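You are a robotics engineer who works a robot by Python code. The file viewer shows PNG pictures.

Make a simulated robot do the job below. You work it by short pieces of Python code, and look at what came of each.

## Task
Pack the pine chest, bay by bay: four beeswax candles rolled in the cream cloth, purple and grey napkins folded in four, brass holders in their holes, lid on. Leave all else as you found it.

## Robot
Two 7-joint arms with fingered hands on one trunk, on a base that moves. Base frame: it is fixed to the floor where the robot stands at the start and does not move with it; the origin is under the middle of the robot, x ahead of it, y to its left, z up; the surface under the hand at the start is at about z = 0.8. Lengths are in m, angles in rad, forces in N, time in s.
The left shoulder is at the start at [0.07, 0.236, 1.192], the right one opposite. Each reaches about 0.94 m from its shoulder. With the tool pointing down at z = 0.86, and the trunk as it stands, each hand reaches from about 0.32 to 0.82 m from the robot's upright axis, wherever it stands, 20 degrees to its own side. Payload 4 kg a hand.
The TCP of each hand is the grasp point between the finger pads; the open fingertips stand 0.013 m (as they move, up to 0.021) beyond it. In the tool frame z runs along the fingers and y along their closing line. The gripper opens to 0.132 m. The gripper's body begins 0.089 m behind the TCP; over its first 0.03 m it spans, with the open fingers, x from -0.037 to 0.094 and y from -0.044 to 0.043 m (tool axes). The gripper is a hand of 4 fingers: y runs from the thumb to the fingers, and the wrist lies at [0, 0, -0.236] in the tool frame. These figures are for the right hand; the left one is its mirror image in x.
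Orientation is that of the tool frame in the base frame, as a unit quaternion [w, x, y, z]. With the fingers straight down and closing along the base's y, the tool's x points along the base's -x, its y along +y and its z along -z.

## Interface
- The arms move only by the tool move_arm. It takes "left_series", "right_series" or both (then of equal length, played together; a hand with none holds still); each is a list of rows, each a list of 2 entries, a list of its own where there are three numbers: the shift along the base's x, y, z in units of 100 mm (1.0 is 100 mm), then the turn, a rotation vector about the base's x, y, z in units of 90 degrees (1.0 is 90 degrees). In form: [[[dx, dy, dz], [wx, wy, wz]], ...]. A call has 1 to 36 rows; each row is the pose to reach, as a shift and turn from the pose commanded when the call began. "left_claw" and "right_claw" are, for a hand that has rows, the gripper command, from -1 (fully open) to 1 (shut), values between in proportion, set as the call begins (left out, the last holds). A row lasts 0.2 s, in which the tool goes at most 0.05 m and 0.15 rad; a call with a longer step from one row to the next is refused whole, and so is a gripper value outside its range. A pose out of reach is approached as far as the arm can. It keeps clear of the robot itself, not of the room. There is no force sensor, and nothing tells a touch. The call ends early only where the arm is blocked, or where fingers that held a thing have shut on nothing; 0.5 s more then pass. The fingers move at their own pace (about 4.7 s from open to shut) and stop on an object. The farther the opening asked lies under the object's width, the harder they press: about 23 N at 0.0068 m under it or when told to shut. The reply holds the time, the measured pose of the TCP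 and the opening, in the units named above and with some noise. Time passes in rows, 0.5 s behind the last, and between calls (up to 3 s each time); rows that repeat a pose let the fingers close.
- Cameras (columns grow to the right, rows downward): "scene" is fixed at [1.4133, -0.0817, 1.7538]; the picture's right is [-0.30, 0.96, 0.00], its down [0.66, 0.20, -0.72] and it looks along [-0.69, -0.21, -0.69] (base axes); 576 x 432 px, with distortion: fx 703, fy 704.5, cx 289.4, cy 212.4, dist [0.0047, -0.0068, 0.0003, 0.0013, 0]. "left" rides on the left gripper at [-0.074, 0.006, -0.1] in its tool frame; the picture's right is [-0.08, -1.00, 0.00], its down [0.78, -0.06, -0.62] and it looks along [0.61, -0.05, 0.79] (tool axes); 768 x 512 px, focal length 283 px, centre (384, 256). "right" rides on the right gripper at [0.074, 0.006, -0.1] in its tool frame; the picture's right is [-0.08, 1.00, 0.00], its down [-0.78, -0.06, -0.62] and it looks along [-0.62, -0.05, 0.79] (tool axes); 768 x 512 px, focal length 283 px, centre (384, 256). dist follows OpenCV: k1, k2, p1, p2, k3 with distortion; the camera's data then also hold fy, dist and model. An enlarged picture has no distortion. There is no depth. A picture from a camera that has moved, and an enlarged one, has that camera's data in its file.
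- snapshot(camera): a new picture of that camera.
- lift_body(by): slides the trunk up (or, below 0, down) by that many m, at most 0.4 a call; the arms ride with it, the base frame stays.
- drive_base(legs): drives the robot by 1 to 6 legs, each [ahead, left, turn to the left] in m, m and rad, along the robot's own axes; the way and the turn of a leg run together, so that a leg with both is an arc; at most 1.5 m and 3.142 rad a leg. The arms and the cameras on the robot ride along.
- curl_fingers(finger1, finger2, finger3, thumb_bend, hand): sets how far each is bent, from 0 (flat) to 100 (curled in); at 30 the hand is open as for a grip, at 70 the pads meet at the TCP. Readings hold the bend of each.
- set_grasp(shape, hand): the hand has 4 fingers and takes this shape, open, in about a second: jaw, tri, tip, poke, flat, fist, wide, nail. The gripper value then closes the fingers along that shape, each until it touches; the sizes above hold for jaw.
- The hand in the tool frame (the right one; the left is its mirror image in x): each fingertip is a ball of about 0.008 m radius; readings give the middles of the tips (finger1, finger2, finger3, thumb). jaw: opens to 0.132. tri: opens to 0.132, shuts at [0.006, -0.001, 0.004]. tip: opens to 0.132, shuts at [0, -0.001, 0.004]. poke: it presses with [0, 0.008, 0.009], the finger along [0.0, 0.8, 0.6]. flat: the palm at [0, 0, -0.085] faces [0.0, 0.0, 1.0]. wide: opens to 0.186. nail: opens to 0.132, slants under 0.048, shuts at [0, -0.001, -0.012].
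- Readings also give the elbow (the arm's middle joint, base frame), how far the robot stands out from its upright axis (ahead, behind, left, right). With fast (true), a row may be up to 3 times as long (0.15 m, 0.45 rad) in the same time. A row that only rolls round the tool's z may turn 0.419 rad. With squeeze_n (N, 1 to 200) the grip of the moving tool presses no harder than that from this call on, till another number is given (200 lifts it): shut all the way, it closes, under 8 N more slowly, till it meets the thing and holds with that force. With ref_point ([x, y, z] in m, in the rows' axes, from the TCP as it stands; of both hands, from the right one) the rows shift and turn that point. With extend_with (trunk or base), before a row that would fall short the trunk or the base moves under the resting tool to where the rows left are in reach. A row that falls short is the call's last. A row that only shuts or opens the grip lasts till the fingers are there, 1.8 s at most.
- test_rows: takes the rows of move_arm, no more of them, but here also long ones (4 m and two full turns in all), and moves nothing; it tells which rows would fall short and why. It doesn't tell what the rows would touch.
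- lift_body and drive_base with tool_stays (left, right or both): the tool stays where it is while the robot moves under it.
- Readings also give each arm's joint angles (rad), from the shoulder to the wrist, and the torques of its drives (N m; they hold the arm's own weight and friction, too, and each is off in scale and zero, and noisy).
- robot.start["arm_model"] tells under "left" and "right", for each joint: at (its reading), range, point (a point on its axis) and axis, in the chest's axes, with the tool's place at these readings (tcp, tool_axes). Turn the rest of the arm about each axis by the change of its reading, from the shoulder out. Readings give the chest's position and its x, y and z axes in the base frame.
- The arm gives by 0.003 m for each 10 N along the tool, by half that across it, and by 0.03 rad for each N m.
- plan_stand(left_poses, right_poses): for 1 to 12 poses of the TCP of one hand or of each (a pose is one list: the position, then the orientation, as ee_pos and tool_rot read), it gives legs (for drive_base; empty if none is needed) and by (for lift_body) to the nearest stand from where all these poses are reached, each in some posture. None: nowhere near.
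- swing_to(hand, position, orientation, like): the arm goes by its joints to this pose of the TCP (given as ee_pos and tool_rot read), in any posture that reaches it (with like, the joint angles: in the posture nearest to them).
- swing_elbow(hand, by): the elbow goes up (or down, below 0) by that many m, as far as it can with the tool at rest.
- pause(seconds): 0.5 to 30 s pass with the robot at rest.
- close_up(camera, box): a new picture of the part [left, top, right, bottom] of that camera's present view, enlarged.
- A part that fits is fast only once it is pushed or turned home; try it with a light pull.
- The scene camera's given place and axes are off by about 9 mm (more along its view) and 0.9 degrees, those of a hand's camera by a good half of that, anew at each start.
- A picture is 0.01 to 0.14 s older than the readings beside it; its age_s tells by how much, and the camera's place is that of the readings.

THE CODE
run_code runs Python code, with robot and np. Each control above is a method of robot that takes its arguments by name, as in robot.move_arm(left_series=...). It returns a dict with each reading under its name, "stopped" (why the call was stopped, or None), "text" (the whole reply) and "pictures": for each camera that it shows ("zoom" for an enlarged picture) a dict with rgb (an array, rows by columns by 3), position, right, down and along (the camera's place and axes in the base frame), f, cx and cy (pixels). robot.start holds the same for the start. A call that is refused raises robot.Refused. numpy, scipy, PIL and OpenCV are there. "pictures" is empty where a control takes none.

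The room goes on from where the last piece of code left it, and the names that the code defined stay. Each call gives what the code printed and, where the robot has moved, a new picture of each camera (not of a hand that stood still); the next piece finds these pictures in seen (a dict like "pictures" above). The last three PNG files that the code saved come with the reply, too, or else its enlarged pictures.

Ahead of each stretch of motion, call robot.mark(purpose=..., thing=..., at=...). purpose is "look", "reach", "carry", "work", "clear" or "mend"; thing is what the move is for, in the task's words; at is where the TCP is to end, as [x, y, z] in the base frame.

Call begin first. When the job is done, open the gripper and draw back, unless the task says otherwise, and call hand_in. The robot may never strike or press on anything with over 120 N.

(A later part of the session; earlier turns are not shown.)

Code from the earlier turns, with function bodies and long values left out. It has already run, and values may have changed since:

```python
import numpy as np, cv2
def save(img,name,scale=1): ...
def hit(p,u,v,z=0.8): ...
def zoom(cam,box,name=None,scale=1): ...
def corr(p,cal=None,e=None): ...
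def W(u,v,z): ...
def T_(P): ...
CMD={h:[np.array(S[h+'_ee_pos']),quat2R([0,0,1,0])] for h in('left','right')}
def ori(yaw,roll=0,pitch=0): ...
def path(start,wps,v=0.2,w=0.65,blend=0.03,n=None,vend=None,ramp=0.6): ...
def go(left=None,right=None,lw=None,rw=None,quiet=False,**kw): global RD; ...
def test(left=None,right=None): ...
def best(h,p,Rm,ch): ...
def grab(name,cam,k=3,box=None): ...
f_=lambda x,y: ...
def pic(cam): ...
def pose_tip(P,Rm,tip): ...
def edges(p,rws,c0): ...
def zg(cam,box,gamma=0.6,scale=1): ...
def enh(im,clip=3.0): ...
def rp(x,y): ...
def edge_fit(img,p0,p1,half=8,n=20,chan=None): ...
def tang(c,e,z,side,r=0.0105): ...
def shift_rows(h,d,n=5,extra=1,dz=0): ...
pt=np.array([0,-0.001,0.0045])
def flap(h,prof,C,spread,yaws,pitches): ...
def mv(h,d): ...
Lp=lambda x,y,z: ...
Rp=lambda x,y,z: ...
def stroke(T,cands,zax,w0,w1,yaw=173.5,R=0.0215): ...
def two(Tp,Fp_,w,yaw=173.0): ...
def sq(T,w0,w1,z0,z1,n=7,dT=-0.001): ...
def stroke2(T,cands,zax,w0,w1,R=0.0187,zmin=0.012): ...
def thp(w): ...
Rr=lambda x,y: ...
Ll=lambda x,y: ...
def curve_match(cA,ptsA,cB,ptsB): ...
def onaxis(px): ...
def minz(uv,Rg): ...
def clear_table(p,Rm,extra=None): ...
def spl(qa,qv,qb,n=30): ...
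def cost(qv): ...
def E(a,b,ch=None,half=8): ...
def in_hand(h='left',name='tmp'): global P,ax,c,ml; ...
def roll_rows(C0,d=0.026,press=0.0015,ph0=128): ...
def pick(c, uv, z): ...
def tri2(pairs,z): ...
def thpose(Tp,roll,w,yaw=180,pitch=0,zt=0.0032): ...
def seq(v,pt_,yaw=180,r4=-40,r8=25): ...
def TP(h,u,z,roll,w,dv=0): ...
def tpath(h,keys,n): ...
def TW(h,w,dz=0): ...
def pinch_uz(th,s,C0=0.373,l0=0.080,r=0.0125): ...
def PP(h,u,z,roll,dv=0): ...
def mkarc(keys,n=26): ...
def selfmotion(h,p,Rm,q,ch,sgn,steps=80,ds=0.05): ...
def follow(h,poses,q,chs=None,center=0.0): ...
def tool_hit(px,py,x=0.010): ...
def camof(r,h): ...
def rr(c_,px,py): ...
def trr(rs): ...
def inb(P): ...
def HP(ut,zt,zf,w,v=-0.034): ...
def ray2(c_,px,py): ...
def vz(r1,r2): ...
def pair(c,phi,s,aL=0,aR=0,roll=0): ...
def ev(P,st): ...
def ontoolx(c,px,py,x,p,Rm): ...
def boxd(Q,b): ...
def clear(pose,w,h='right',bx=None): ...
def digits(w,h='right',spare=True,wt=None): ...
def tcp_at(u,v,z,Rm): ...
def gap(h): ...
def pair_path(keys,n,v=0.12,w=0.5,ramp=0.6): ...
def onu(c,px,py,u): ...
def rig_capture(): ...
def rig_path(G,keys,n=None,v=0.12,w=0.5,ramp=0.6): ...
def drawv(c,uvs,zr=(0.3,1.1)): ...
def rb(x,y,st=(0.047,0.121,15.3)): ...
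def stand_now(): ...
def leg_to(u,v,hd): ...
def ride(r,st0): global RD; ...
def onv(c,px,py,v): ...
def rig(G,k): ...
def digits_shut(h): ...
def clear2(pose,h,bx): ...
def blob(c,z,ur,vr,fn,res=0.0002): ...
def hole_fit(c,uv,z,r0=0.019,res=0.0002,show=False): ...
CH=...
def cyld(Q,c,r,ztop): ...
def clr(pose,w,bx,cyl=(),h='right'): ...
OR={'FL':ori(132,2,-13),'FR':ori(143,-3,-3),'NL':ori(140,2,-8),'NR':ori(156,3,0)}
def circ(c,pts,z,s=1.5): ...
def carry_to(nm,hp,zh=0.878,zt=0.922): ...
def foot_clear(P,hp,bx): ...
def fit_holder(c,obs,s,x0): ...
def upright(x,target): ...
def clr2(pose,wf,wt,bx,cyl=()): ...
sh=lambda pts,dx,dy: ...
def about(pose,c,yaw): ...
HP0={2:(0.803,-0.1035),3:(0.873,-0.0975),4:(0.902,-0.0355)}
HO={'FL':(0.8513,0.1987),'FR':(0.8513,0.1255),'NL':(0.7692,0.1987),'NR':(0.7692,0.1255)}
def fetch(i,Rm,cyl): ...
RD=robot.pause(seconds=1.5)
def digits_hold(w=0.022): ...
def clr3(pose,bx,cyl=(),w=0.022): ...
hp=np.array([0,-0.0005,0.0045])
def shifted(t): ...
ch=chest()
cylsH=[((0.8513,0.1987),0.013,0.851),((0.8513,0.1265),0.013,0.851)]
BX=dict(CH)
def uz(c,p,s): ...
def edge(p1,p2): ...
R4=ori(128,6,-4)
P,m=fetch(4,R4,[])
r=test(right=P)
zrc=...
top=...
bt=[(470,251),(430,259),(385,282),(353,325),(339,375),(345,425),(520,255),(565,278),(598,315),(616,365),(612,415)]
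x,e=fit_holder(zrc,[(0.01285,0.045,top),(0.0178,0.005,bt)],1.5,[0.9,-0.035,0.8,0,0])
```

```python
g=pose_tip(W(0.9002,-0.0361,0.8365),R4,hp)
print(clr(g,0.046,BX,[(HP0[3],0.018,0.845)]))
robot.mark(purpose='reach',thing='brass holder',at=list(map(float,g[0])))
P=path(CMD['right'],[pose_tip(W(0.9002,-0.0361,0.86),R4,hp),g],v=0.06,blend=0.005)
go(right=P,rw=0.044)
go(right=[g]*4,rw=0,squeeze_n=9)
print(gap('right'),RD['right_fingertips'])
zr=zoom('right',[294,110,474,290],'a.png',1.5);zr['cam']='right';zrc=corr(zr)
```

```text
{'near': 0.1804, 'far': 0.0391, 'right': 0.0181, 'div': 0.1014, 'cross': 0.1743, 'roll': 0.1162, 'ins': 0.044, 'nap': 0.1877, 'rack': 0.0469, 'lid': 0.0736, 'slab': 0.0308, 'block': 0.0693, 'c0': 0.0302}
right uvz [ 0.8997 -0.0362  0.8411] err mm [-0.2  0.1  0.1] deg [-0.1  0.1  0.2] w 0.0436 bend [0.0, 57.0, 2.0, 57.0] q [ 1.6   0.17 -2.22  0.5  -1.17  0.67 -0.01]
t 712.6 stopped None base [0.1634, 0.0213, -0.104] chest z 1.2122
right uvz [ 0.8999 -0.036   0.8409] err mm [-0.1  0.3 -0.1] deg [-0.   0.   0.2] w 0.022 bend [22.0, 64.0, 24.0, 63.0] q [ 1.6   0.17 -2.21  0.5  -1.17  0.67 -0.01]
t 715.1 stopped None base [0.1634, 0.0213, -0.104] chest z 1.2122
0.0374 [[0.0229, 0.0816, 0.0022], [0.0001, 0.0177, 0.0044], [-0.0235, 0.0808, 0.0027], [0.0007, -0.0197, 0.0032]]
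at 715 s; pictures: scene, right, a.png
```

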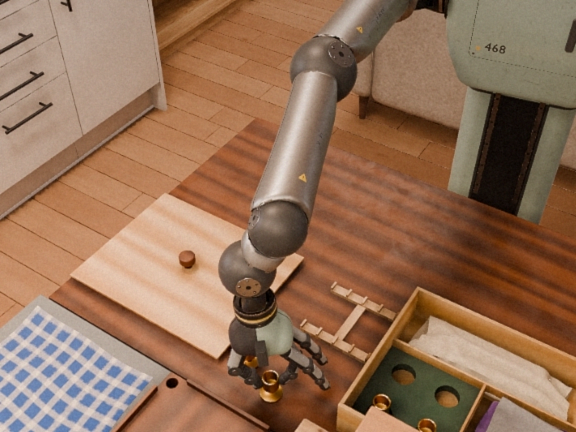

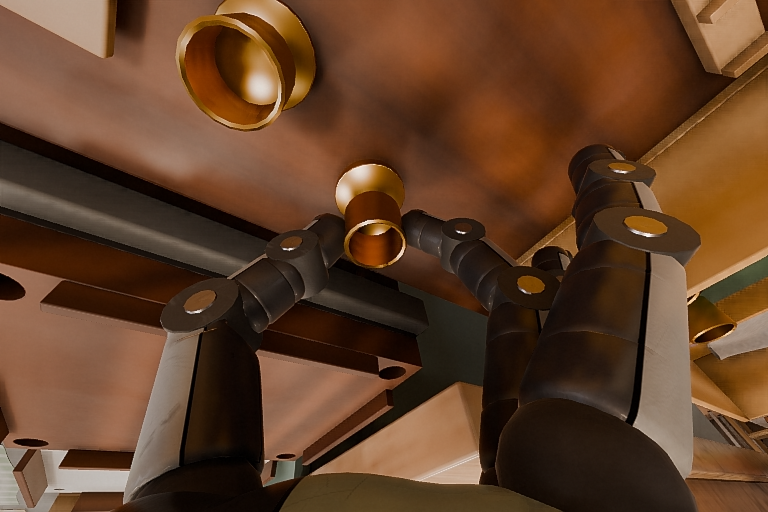

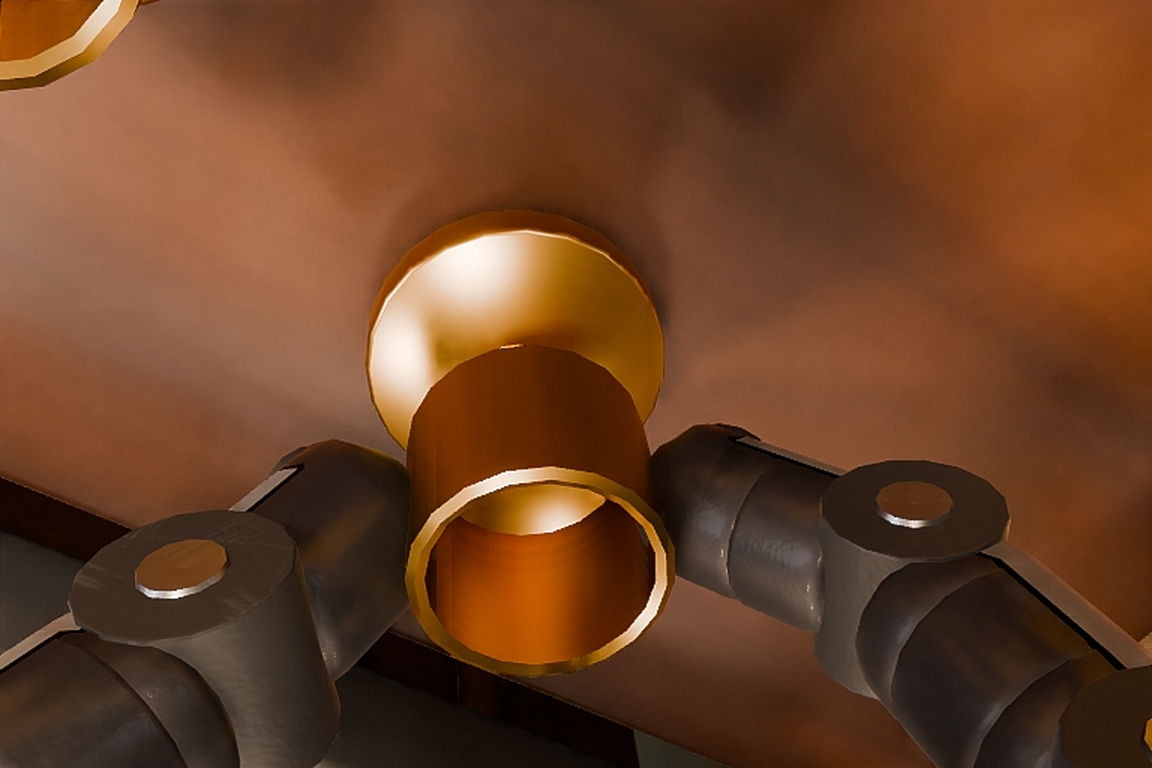

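```python
P=carry_to('NL',hp,zh=0.868)
cl=[min(clr3(q,BX,cylsH).values()) for q in P];fc=foot_clear(P,hp,{k:CH[k] for k in ('near','far','right','div','cross')})
r=test(right=P);print(len(P),min(cl),fc,r['text'][:60])
if min(cl)>0.008 and fc>0.006 and 'fall short' not in r['text']:
    robot.mark(purpose='carry',thing='brass holder',at=list(map(float,P[-1][0])))
    go(right=P);print(gap('right'))
    zr=zoom('right',[294,110,474,290],'a.png',2);zr['cam']='right';zrc=corr(zr)
```

```text
every row is in reach
right fingertips at the last pose, as now bent (base frame): [[0.734, 0.04, 0.878], [0.785, -0.004, 0.87], [0.775, 0.06, 0.88], [0.803, -0.038, 0.868]]
17 0.0299 0.017 every row is in reach
right fingertips at the last pose, as 
right uvz [0.7683 0.1984 0.873 ] err mm [-0.7 -0.1  0.5] deg [ 0.1 -0.   0.1] w 0.022 bend [25.0, 64.0, 25.0, 63.0] q [ 1.68  0.   -1.92  0.99 -1.22  0.35  0.43]
t 719.8 stopped None base [0.1634, 0.0213, -0.104] chest z 1.2128
0.0374
at 720 s; pictures: scene, right, a.png
```

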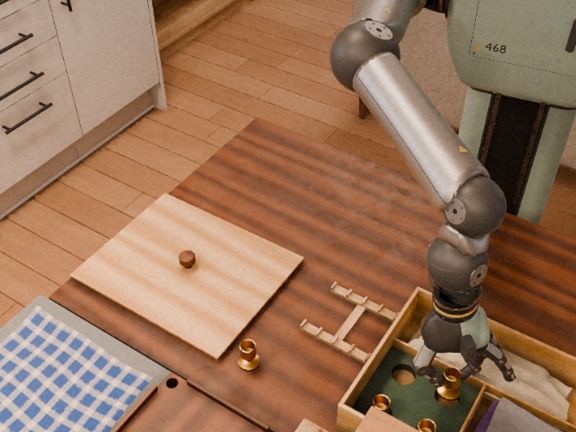

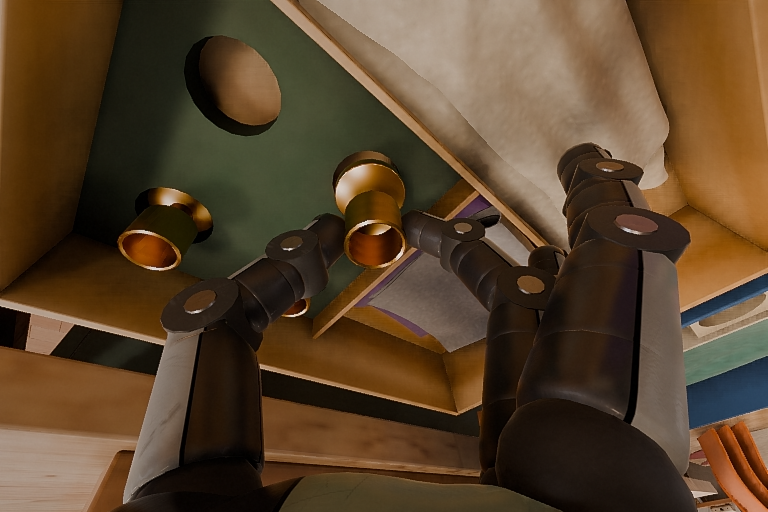

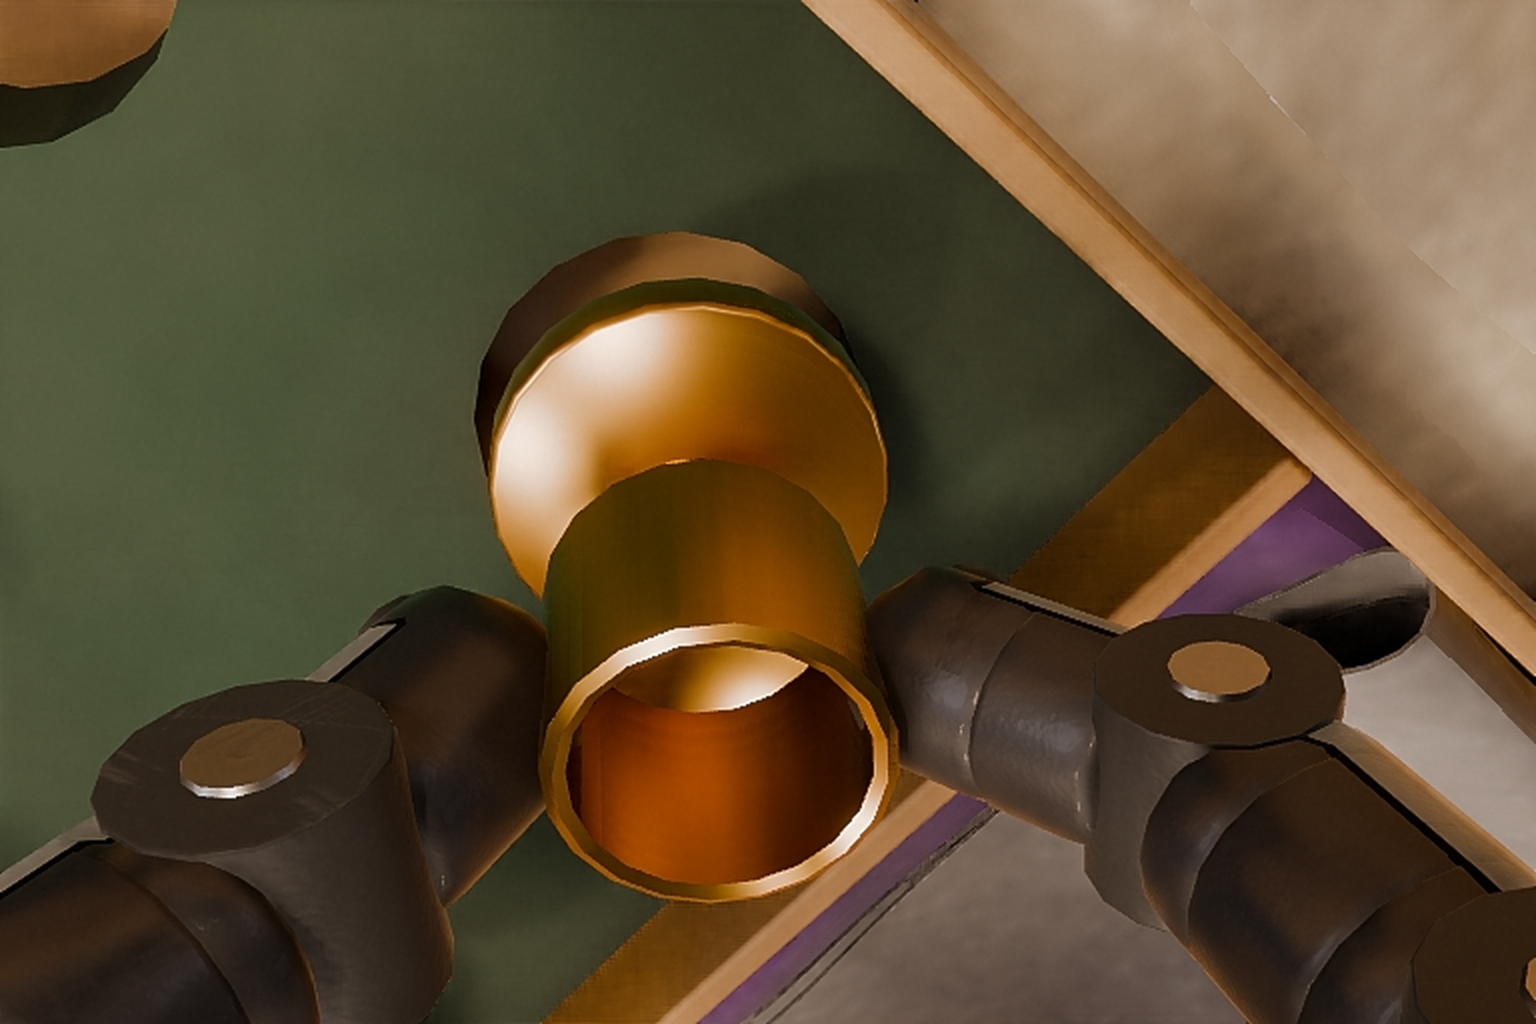

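```python
top=[(540,775),(548,728),(573,683),(615,648),(665,628),(735,622),(790,631),(840,656),(880,697),(900,748),(893,805),(868,845),(822,880),(772,898),(715,902),(660,894),(600,868),(560,830)]
bt=[(700,304),(640,309),(585,330),(532,372),(498,430),(492,492),(505,545),(755,308),(810,333),(855,375),(882,430),(887,490),(875,540)]
bb=[(700,278),(645,283),(595,303),(760,288),(810,313),(550,333)]
hole=[(680,231),(620,239),(560,264),(512,307),(482,365),(475,420),(740,242),(795,272),(835,315)]
x,e=fit_holder(zrc,[(0.01285,0.045,top),(0.0178,0.005,bt),(0.0179,0,bb)],2,[0.769,0.199,0.833,0,0]);print(x.round(4),e)
hc=circ(zrc,hole,0.8217,2);print(hc)
p0,R0=CMD['right'];b=W(*x[:3])
B=shifted((*hc[0],0.8075));print(clr3(B,CH,cylsH),clr(B,0.036,CH,cylsH))
t=np.array(RD['right_fingertips']);print([T_(B[0]+B[1]@q) for q in t])
```

```text
[ 0.7677  0.1985  0.8342  0.0035 -0.0266] 0.0003875144474695027
(array([0.7699, 0.1992]), 0.0191, 0.0001)
{'near': 0.0514, 'far': 0.0773, 'right': 0.0616, 'div': 0.0061, 'cross': 0.0149, 'roll': 0.0039, 'ins': 0.009, 'nap': 0.0031, 'c0': 0.0397, 'c1': 0.0441} {'near': 0.0356, 'far': 0.0754, 'right': 0.0595, 'div': 0.0126, 'cross': 0.0113, 'roll': 0.0157, 'ins': 0.0082, 'nap': 0.0223, 'c0': 0.0383, 'c1': 0.0425}
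[array([0.6996, 0.2394, 0.8489]), array([0.7586, 0.2121, 0.8433]), array([0.7323, 0.2721, 0.8519]), array([0.7845, 0.1852, 0.8405])]
at 720 s; pictures: none, as the robot has not moved
```

```python
A=shifted((*hc[0],0.828));B=shifted((*hc[0],0.8072))
P=path(CMD['right'],[A,B],v=0.02,blend=0.003)
robot.mark(purpose='carry',thing='brass holder',at=list(map(float,B[0])))
go(right=P);print(gap('right'))
z=zoom('right',[294,110,474,290],'a.png',1.5)
```

```text
right uvz [0.771  0.1999 0.8461] err mm [-0.3  0.8  0.6] deg [ 0.  -0.2  0.1] w 0.0216 bend [25.0, 64.0, 25.0, 63.0] q [ 1.63 -0.02 -1.94  0.94 -1.18  0.34  0.41]
t 722.1 stopped None base [0.1634, 0.0213, -0.104] chest z 1.2129
0.0374
at 722 s; pictures: scene, right, a.png
```

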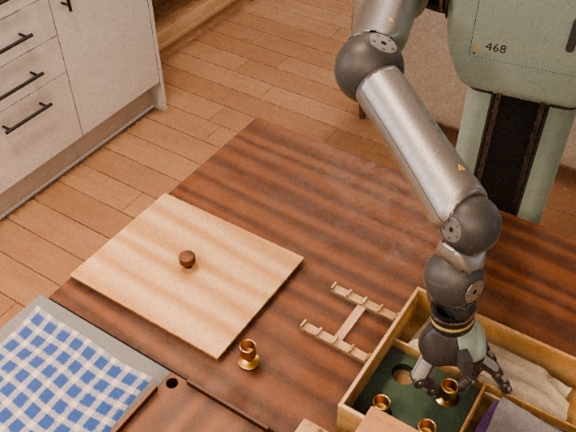

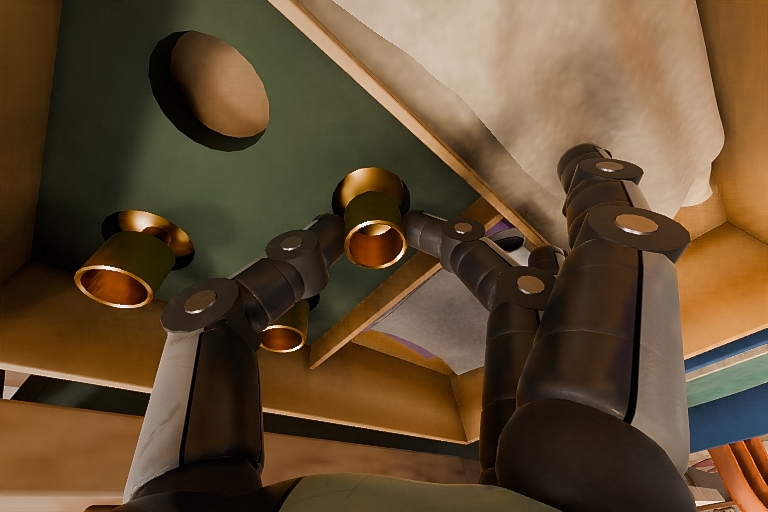

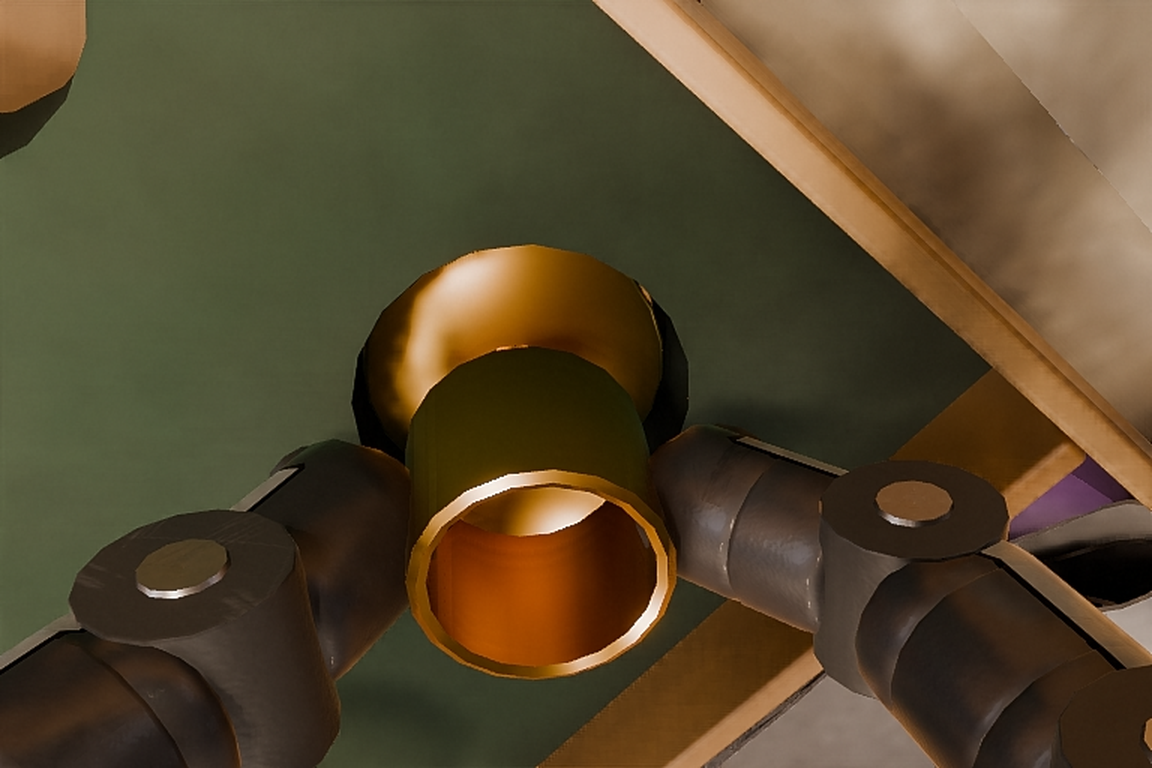

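```python
R3=ori(150,6,0)
cylsH3=cylsH+[((0.7699,0.1992),0.013,0.852)]
P,m=fetch(3,R3,[])
cl=[min(clr(q,0.04,BX,cylsH3).values()) for q in P];r=test(right=P);print(np.round(cl,4),r['text'][:40])
if min(cl)>0.003 and 'fall short' not in r['text']:
    robot.mark(purpose='clear',thing='brass holder',at=list(map(float,CMD['right'][0])))
    go(right=[CMD['right']]*2,rw=0.04,quiet=True);print(gap('right'),RD['right_bend'])
    if gap('right')>0.048:
        robot.mark(purpose='reach',thing='brass holder',at=list(map(float,P[-1][0])))
        go(right=P)
        zr=zoom('right',[284,80,484,240],'a.png',1.5);zr['cam']='right';zrc=corr(zr)
        zoom('scene',[320,342,480,432],'b.png',1.5)
```

```text
15 [0.0095 0.0198 0.044  0.0566 0.0342 0.0215] 0.0095
every row is in reach
right fingertips at the last pose, as now bent (base frame): [[0.74, -0.293, 0.885], [0.799, -0.32, 0.878], [0.773, -0.261, 0.885], [0.825, -0.348, 0.876]]
[0.0059 0.0078 0.0257 0.0434 0.0359 0.022  0.0257 0.0281 0.0448 0.0514 0.0636 0.0819 0.0701 0.0611 0.0591] every row is in reach
right fingertips a
0.0572 [2.0, 58.0, 3.0, 58.0]
right uvz [ 0.8722 -0.0969  0.8806] err mm [-0.3  0.3  0. ] deg [0.1 0.1 0.2] w 0.0404 bend [2.0, 58.0, 1.0, 58.0] q [ 1.75  0.28 -2.35  0.74 -1.21  0.74 -0.38]
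t 727.9 stopped None base [0.1634, 0.0213, -0.104] chest z 1.2128
at 728 s; pictures: scene, right, a.png, b.png
```

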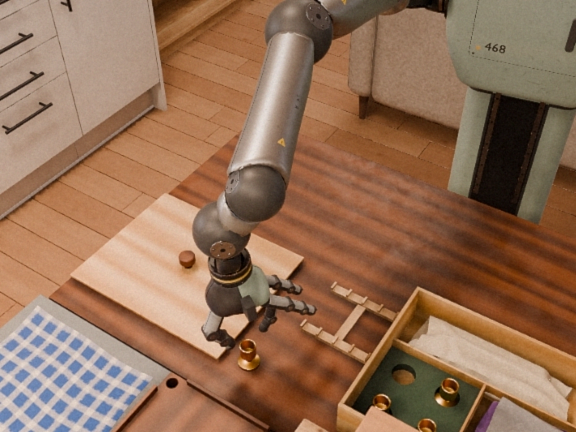

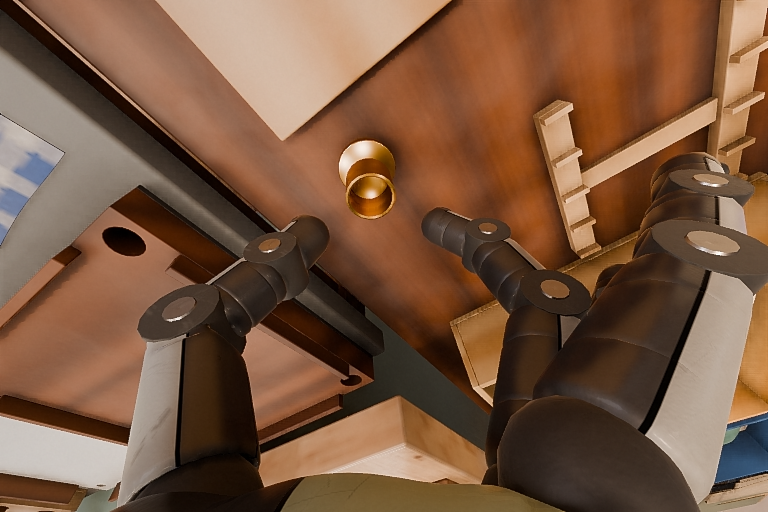

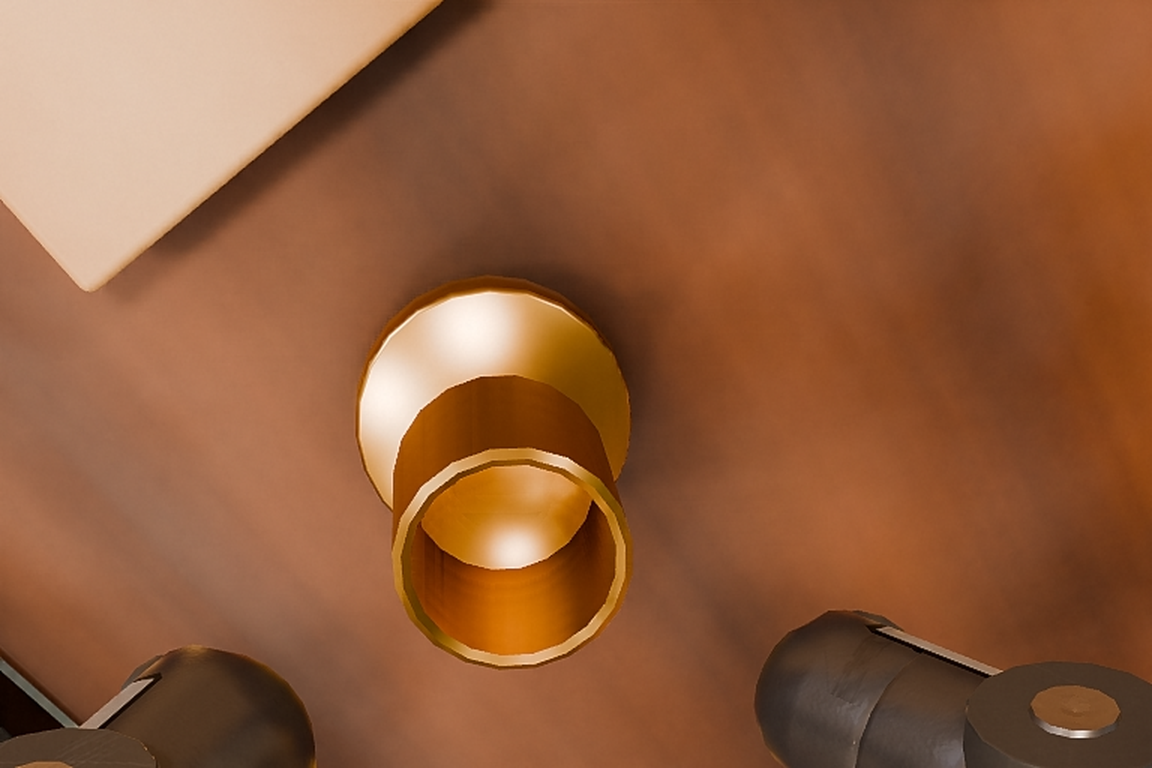

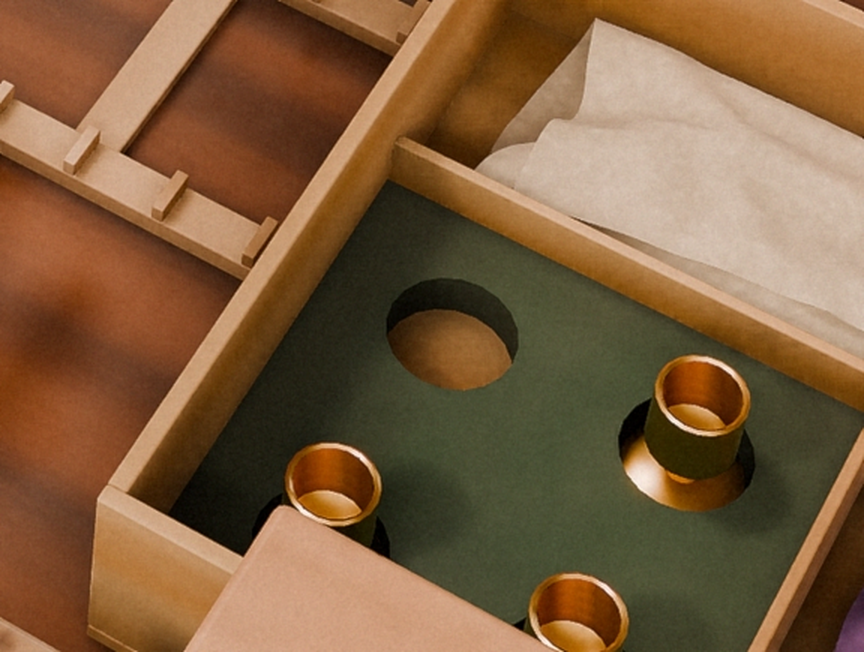

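```python
top=[(392,560),(400,520),(422,486),(460,460),(510,448),(555,454),(592,475),(620,508),(633,555),(625,598),(598,637),(555,661),(510,668),(460,657),(420,630),(399,595)]
bt=[(490,290),(445,298),(402,323),(372,362),(358,410),(363,460),(535,294),(580,318),(612,353),(629,400),(627,450)]
print(circ(zrc,top,0.845),circ(zrc,bt,0.805))
x,e=fit_holder(zrc,[(0.01285,0.045,top),(0.0178,0.005,bt)],1.5,[0.873,-0.097,0.8,0,0]);print(x.round(4),e)
print('lid corner',T_(hit(zrc,88/1.5,290/1.5,0.8104)))
m=grab('h3hover','right');save(m['rgb'],'a.png',0.6)
```

```text
(array([ 0.8714, -0.0978]), 0.013, 0.0002) (array([ 0.8712, -0.0974]), 0.0179, 0.0002)
[ 0.871  -0.0977  0.8012  0.0023 -0.0152] 0.000203415182716455
lid corner [ 0.8985 -0.1408  0.8104]
at 728 s; pictures: a.png
```

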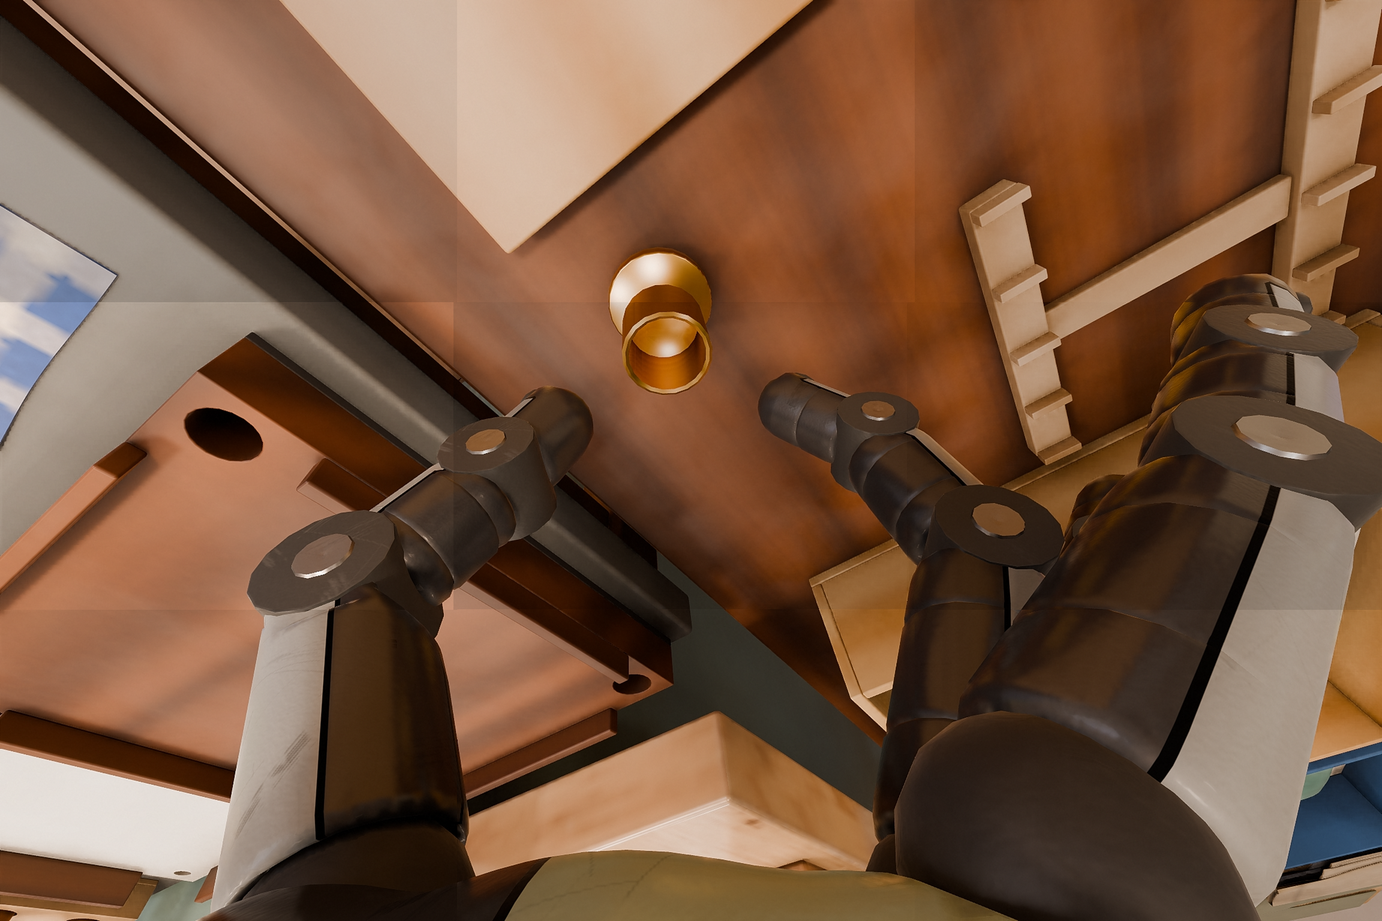

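```python
g=pose_tip(W(0.8713,-0.0977,0.8368),R3,hp)
print(min(clr(g,0.04,BX).values()),min(clr3(g,BX).values()))
robot.mark(purpose='reach',thing='brass holder',at=list(map(float,g[0])))
P=path(CMD['right'],[pose_tip(W(0.8713,-0.0977,0.86),R3,hp),g],v=0.06,blend=0.005)
go(right=P)
go(right=[g]*4,rw=0,squeeze_n=9)
print(gap('right'),RD['right_fingertips'])
zr=zoom('right',[294,110,474,290],'a.png',1.5);zr['cam']='right';zrc=corr(zr)
```

```text
0.0259 0.0162
right uvz [ 0.871  -0.0975  0.8416] err mm [-0.3  0.2  0.3] deg [-0.   0.2  0.2] w 0.0404 bend [2.0, 58.0, 1.0, 58.0] q [ 1.68  0.28 -2.34  0.71 -1.16  0.71 -0.36]
t 729.6 stopped None base [0.1634, 0.0213, -0.104] chest z 1.2128
right uvz [ 0.8711 -0.0976  0.8414] err mm [-0.1  0.1  0.1] deg [-0.1  0.2  0.1] w 0.022 bend [20.0, 64.0, 18.0, 63.0] q [ 1.68  0.28 -2.34  0.71 -1.16  0.71 -0.36]
t 731.9 stopped None base [0.1634, 0.0213, -0.104] chest z 1.2128
0.0369 [[0.0225, 0.0837, -0.0002], [0.0002, 0.0176, 0.0049], [-0.0229, 0.0861, -0.0001], [-0.0003, -0.0193, 0.0032]]
at 732 s; pictures: scene, right, a.png
```

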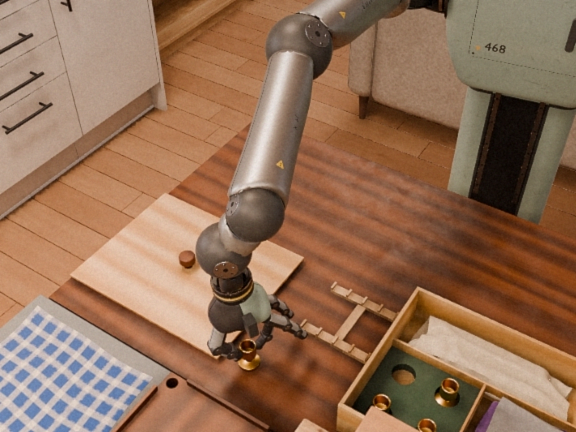

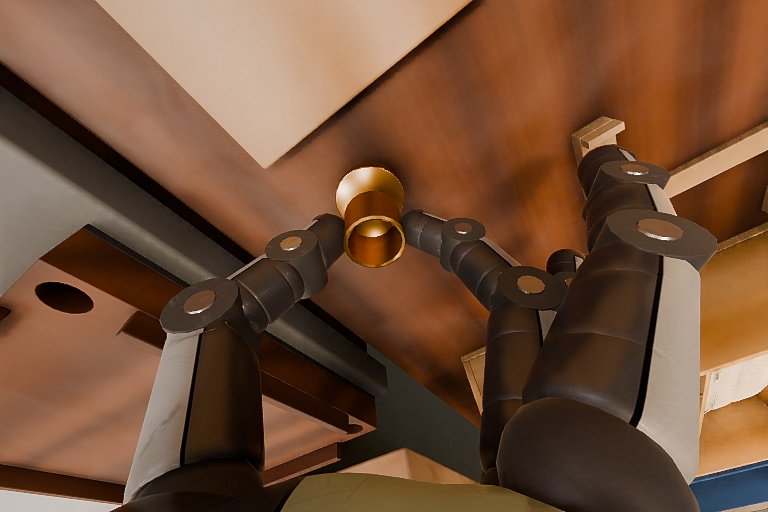

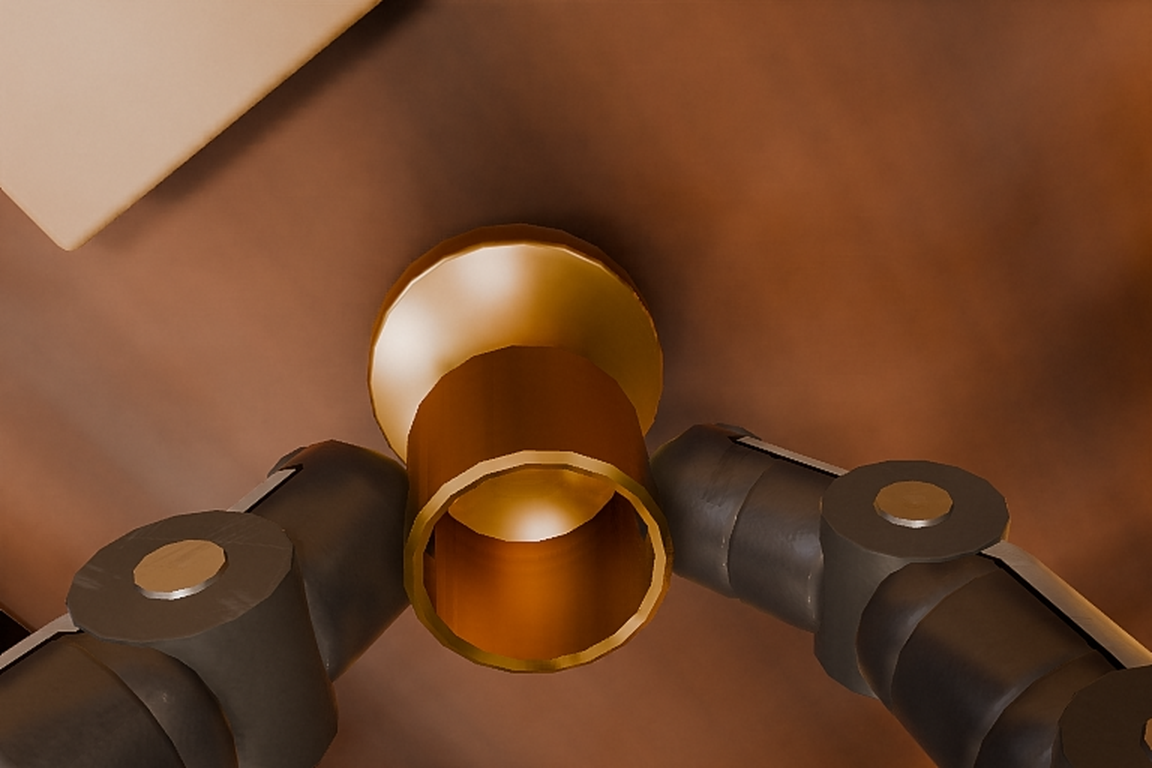

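```python
for yaw in (154,158,162,166,170):
    ps=pose_tip(W(0.7699,0.126,0.8425),ori(yaw,6,0),hp);print(yaw,clr3(ps,CH,cylsH3),min(clr(ps,0.036,CH,cylsH3).values()))
OR['NR']=ori(160,6,0);HO['NR']=(0.7703,0.1262)
P=carry_to('NR',hp,zh=0.868)
cl=[min(clr3(q,BX,cylsH3).values()) for q in P];fc=foot_clear(P,hp,{k:CH[k] for k in ('near','far','right','div','cross')})
r=test(right=P);print(len(P),min(cl),fc,r['text'][:60])
if min(cl)>0.008 and fc>0.006 and 'fall short' not in r['text']:
    robot.mark(purpose='carry',thing='brass holder',at=list(map(float,P[-1][0])))
    go(right=P);print(gap('right'))
    zr=zoom('right',[294,110,474,290],'a.png',2);zr['cam']='right';zrc=corr(zr)
```

```text
154 {'near': 0.0412, 'far': 0.0672, 'right': 0.0083, 'div': 0.0118, 'cross': 0.0519, 'roll': 0.0067, 'ins': 0.0102, 'nap': 0.0653, 'c0': 0.0782, 'c1': 0.0305, 'c2': 0.0405} 0.007
158 {'near': 0.0404, 'far': 0.0658, 'right': 0.0108, 'div': 0.0113, 'cross': 0.0571, 'roll': 0.0067, 'ins': 0.0102, 'nap': 0.0705, 'c0': 0.0759, 'c1': 0.0288, 'c2': 0.0452} 0.007
162 {'near': 0.0401, 'far': 0.0646, 'right': 0.0134, 'div': 0.0109, 'cross': 0.0625, 'roll': 0.0067, 'ins': 0.0102, 'nap': 0.0759, 'c0': 0.0735, 'c1': 0.0274, 'c2': 0.0479} 0.0065
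166 {'near': 0.0401, 'far': 0.0636, 'right': 0.0161, 'div': 0.0106, 'cross': 0.068, 'roll': 0.0067, 'ins': 0.0102, 'nap': 0.0814, 'c0': 0.071, 'c1': 0.0262, 'c2': 0.0497} 0.0061
170 {'near': 0.0406, 'far': 0.0629, 'right': 0.0187, 'div': 0.0103, 'cross': 0.0736, 'roll': 0.0067, 'ins': 0.0102, 'nap': 0.087, 'c0': 0.0685, 'c1': 0.0253, 'c2': 0.0513} 0.0058
every row is in reach
right fingertips at the last pose, as now bent (base frame): [[0.694, -0.06, 0.881], [0.76, -0.08, 0.87], [0.719, -0.022, 0.881], [0.791, -0.102, 0.868]]
16 0.0182 0.0133 every row is in reach
right fingertips at the last pose, as 
right uvz [0.7694 0.1273 0.8731] err mm [-0.9  1.1  0.6] deg [-0.2 -0.1 -0. ] w 0.022 bend [26.0, 64.0, 23.0, 63.0] q [ 1.75  0.07 -2.09  1.06 -1.21  0.5  -0.03]
t 735.5 stopped None base [0.1634, 0.0213, -0.104] chest z 1.2132
0.0369
at 736 s; pictures: scene, right, a.png
```

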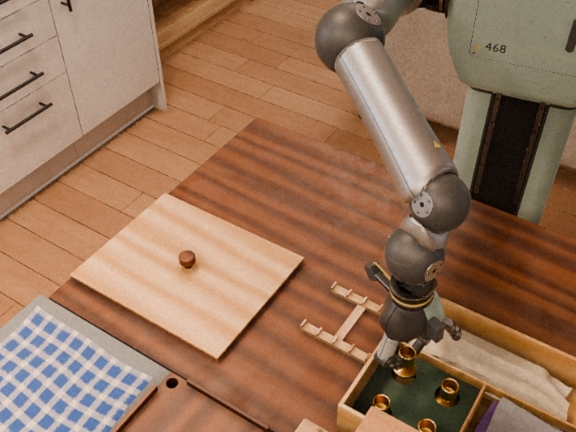

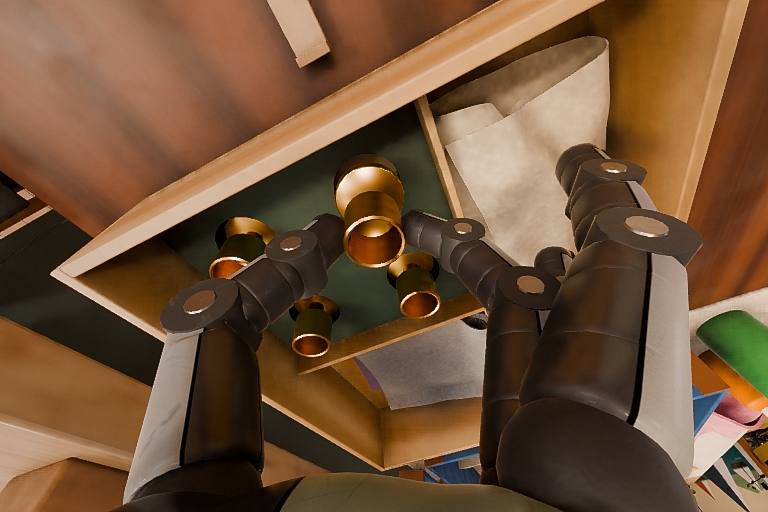

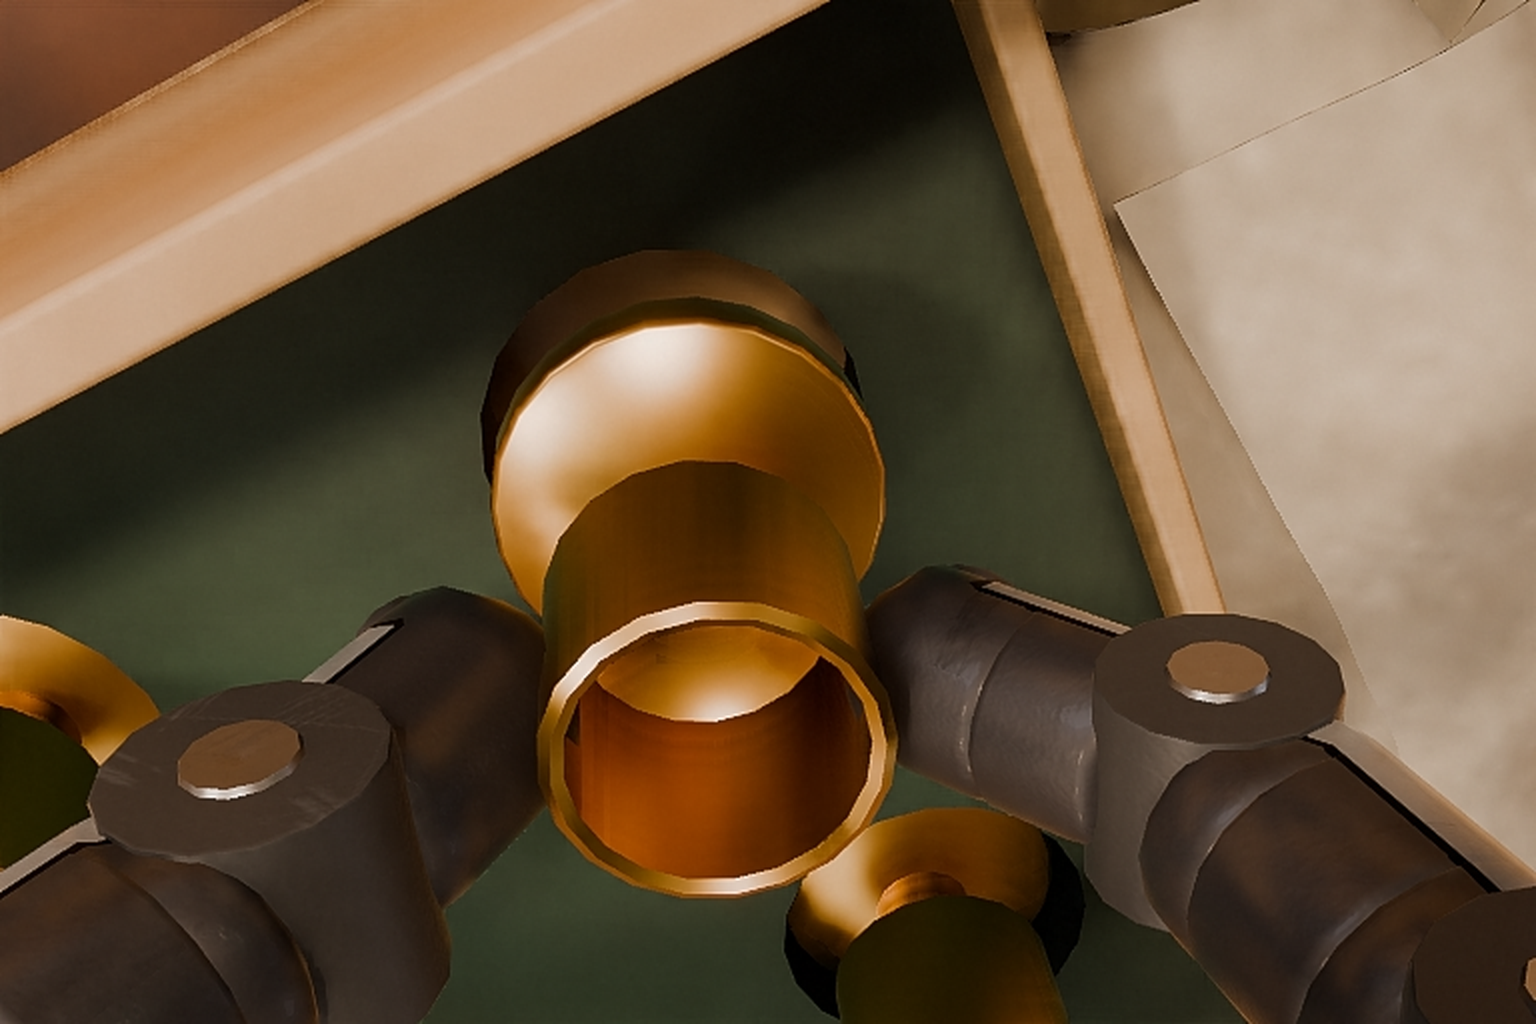

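```python
top=[(538,757),(546,710),(570,667),(612,630),(660,608),(705,601),(755,603),(805,620),(845,644),(882,688),(897,740),(891,795),(866,838),(820,874),(770,892),(715,898),(660,890),(600,861),(560,822)]
bt=[(700,322),(640,327),(587,346),(535,390),(500,447),(494,510),(505,562),(755,327),(808,350),(853,392),(880,447),(885,508),(873,560)]
bb=[(700,297),(648,301),(597,322),(755,305),(808,333),(550,353)]
hole=[(680,249),(620,256),(562,283),(517,325),(488,380),(481,425),(742,261),(795,291),(835,333)]
x,e=fit_holder(zrc,[(0.01285,0.045,top),(0.0178,0.005,bt),(0.0179,0,bb)],2,[0.769,0.127,0.833,0,0]);print(x.round(4),e)
hc=circ(zrc,hole,0.8217,2);print(hc)
p0,R0=CMD['right'];b=W(*x[:3])
B=shifted((*hc[0],0.8072));print(clr3(B,CH,cylsH3),clr(B,0.036,CH,cylsH3))
m=grab('nrhover','right');save(m['rgb'],'a.png',0.7)
```

```text
[ 0.7691  0.1266  0.8338  0.0093 -0.0164] 0.000389901442400524
(array([0.7702, 0.127 ]), 0.019, 0.0001)
{'near': 0.0417, 'far': 0.0634, 'right': 0.0124, 'div': 0.0116, 'cross': 0.0585, 'roll': 0.0056, 'ins': 0.0091, 'nap': 0.072, 'c0': 0.0733, 'c1': 0.0261, 'c2': 0.0458} {'near': 0.0217, 'far': 0.0607, 'right': 0.0113, 'div': 0.0073, 'cross': 0.0685, 'roll': 0.0103, 'ins': 0.0084, 'nap': 0.0794, 'c0': 0.0727, 'c1': 0.0238, 'c2': 0.0462}
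at 736 s; pictures: a.png
```

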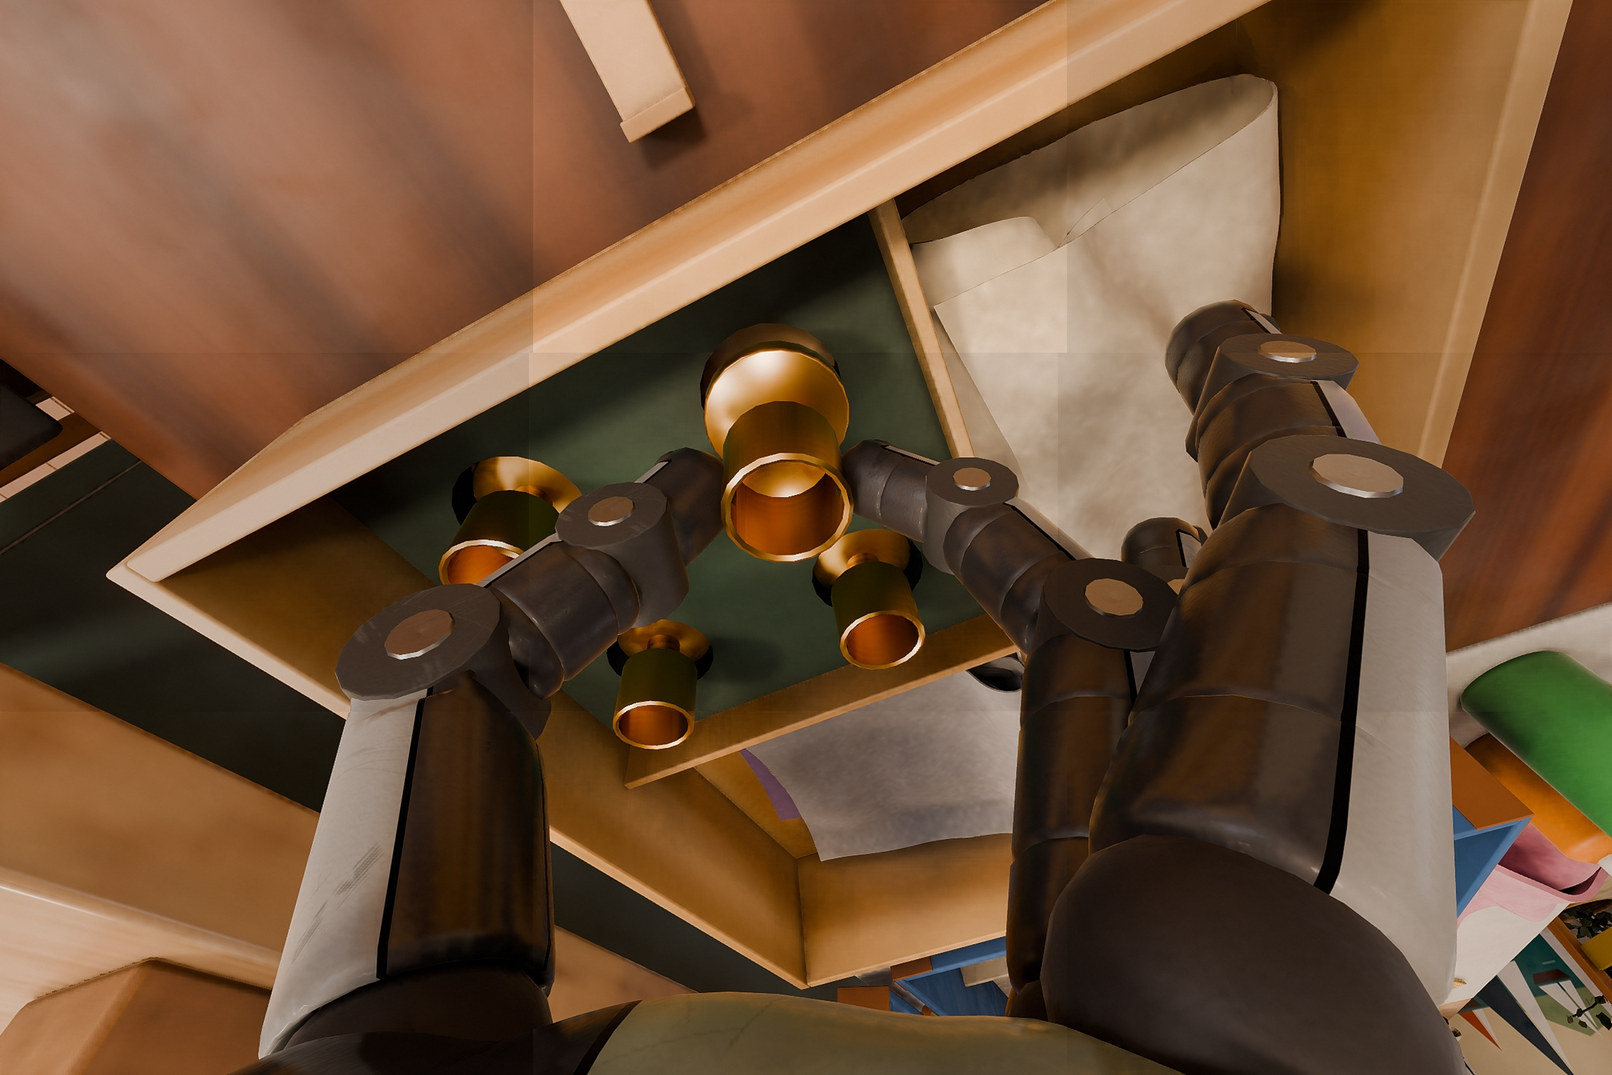

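```python
A=shifted((hc[0][0]-0.0003,hc[0][1]+0.0005,0.828));B=shifted((hc[0][0]-0.0003,hc[0][1]+0.0005,0.8074))
P=path(CMD['right'],[A,B],v=0.02,blend=0.003)
robot.mark(purpose='carry',thing='brass holder',at=list(map(float,B[0])))
go(right=P);print(gap('right'))
z=zoom('right',[294,110,474,290],'a.png',1.5)
m=grab('nrseat','right')
```

```text
right uvz [0.7705 0.1283 0.847 ] err mm [-0.6  1.2  0.8] deg [-0.2 -0.1 -0. ] w 0.022 bend [26.0, 64.0, 23.0, 63.0] q [ 1.71  0.05 -2.1   1.02 -1.18  0.48 -0.04]
t 737.7 stopped None base [0.1633, 0.0213, -0.104] chest z 1.2133
0.0369
at 738 s; pictures: scene, right, a.png
```

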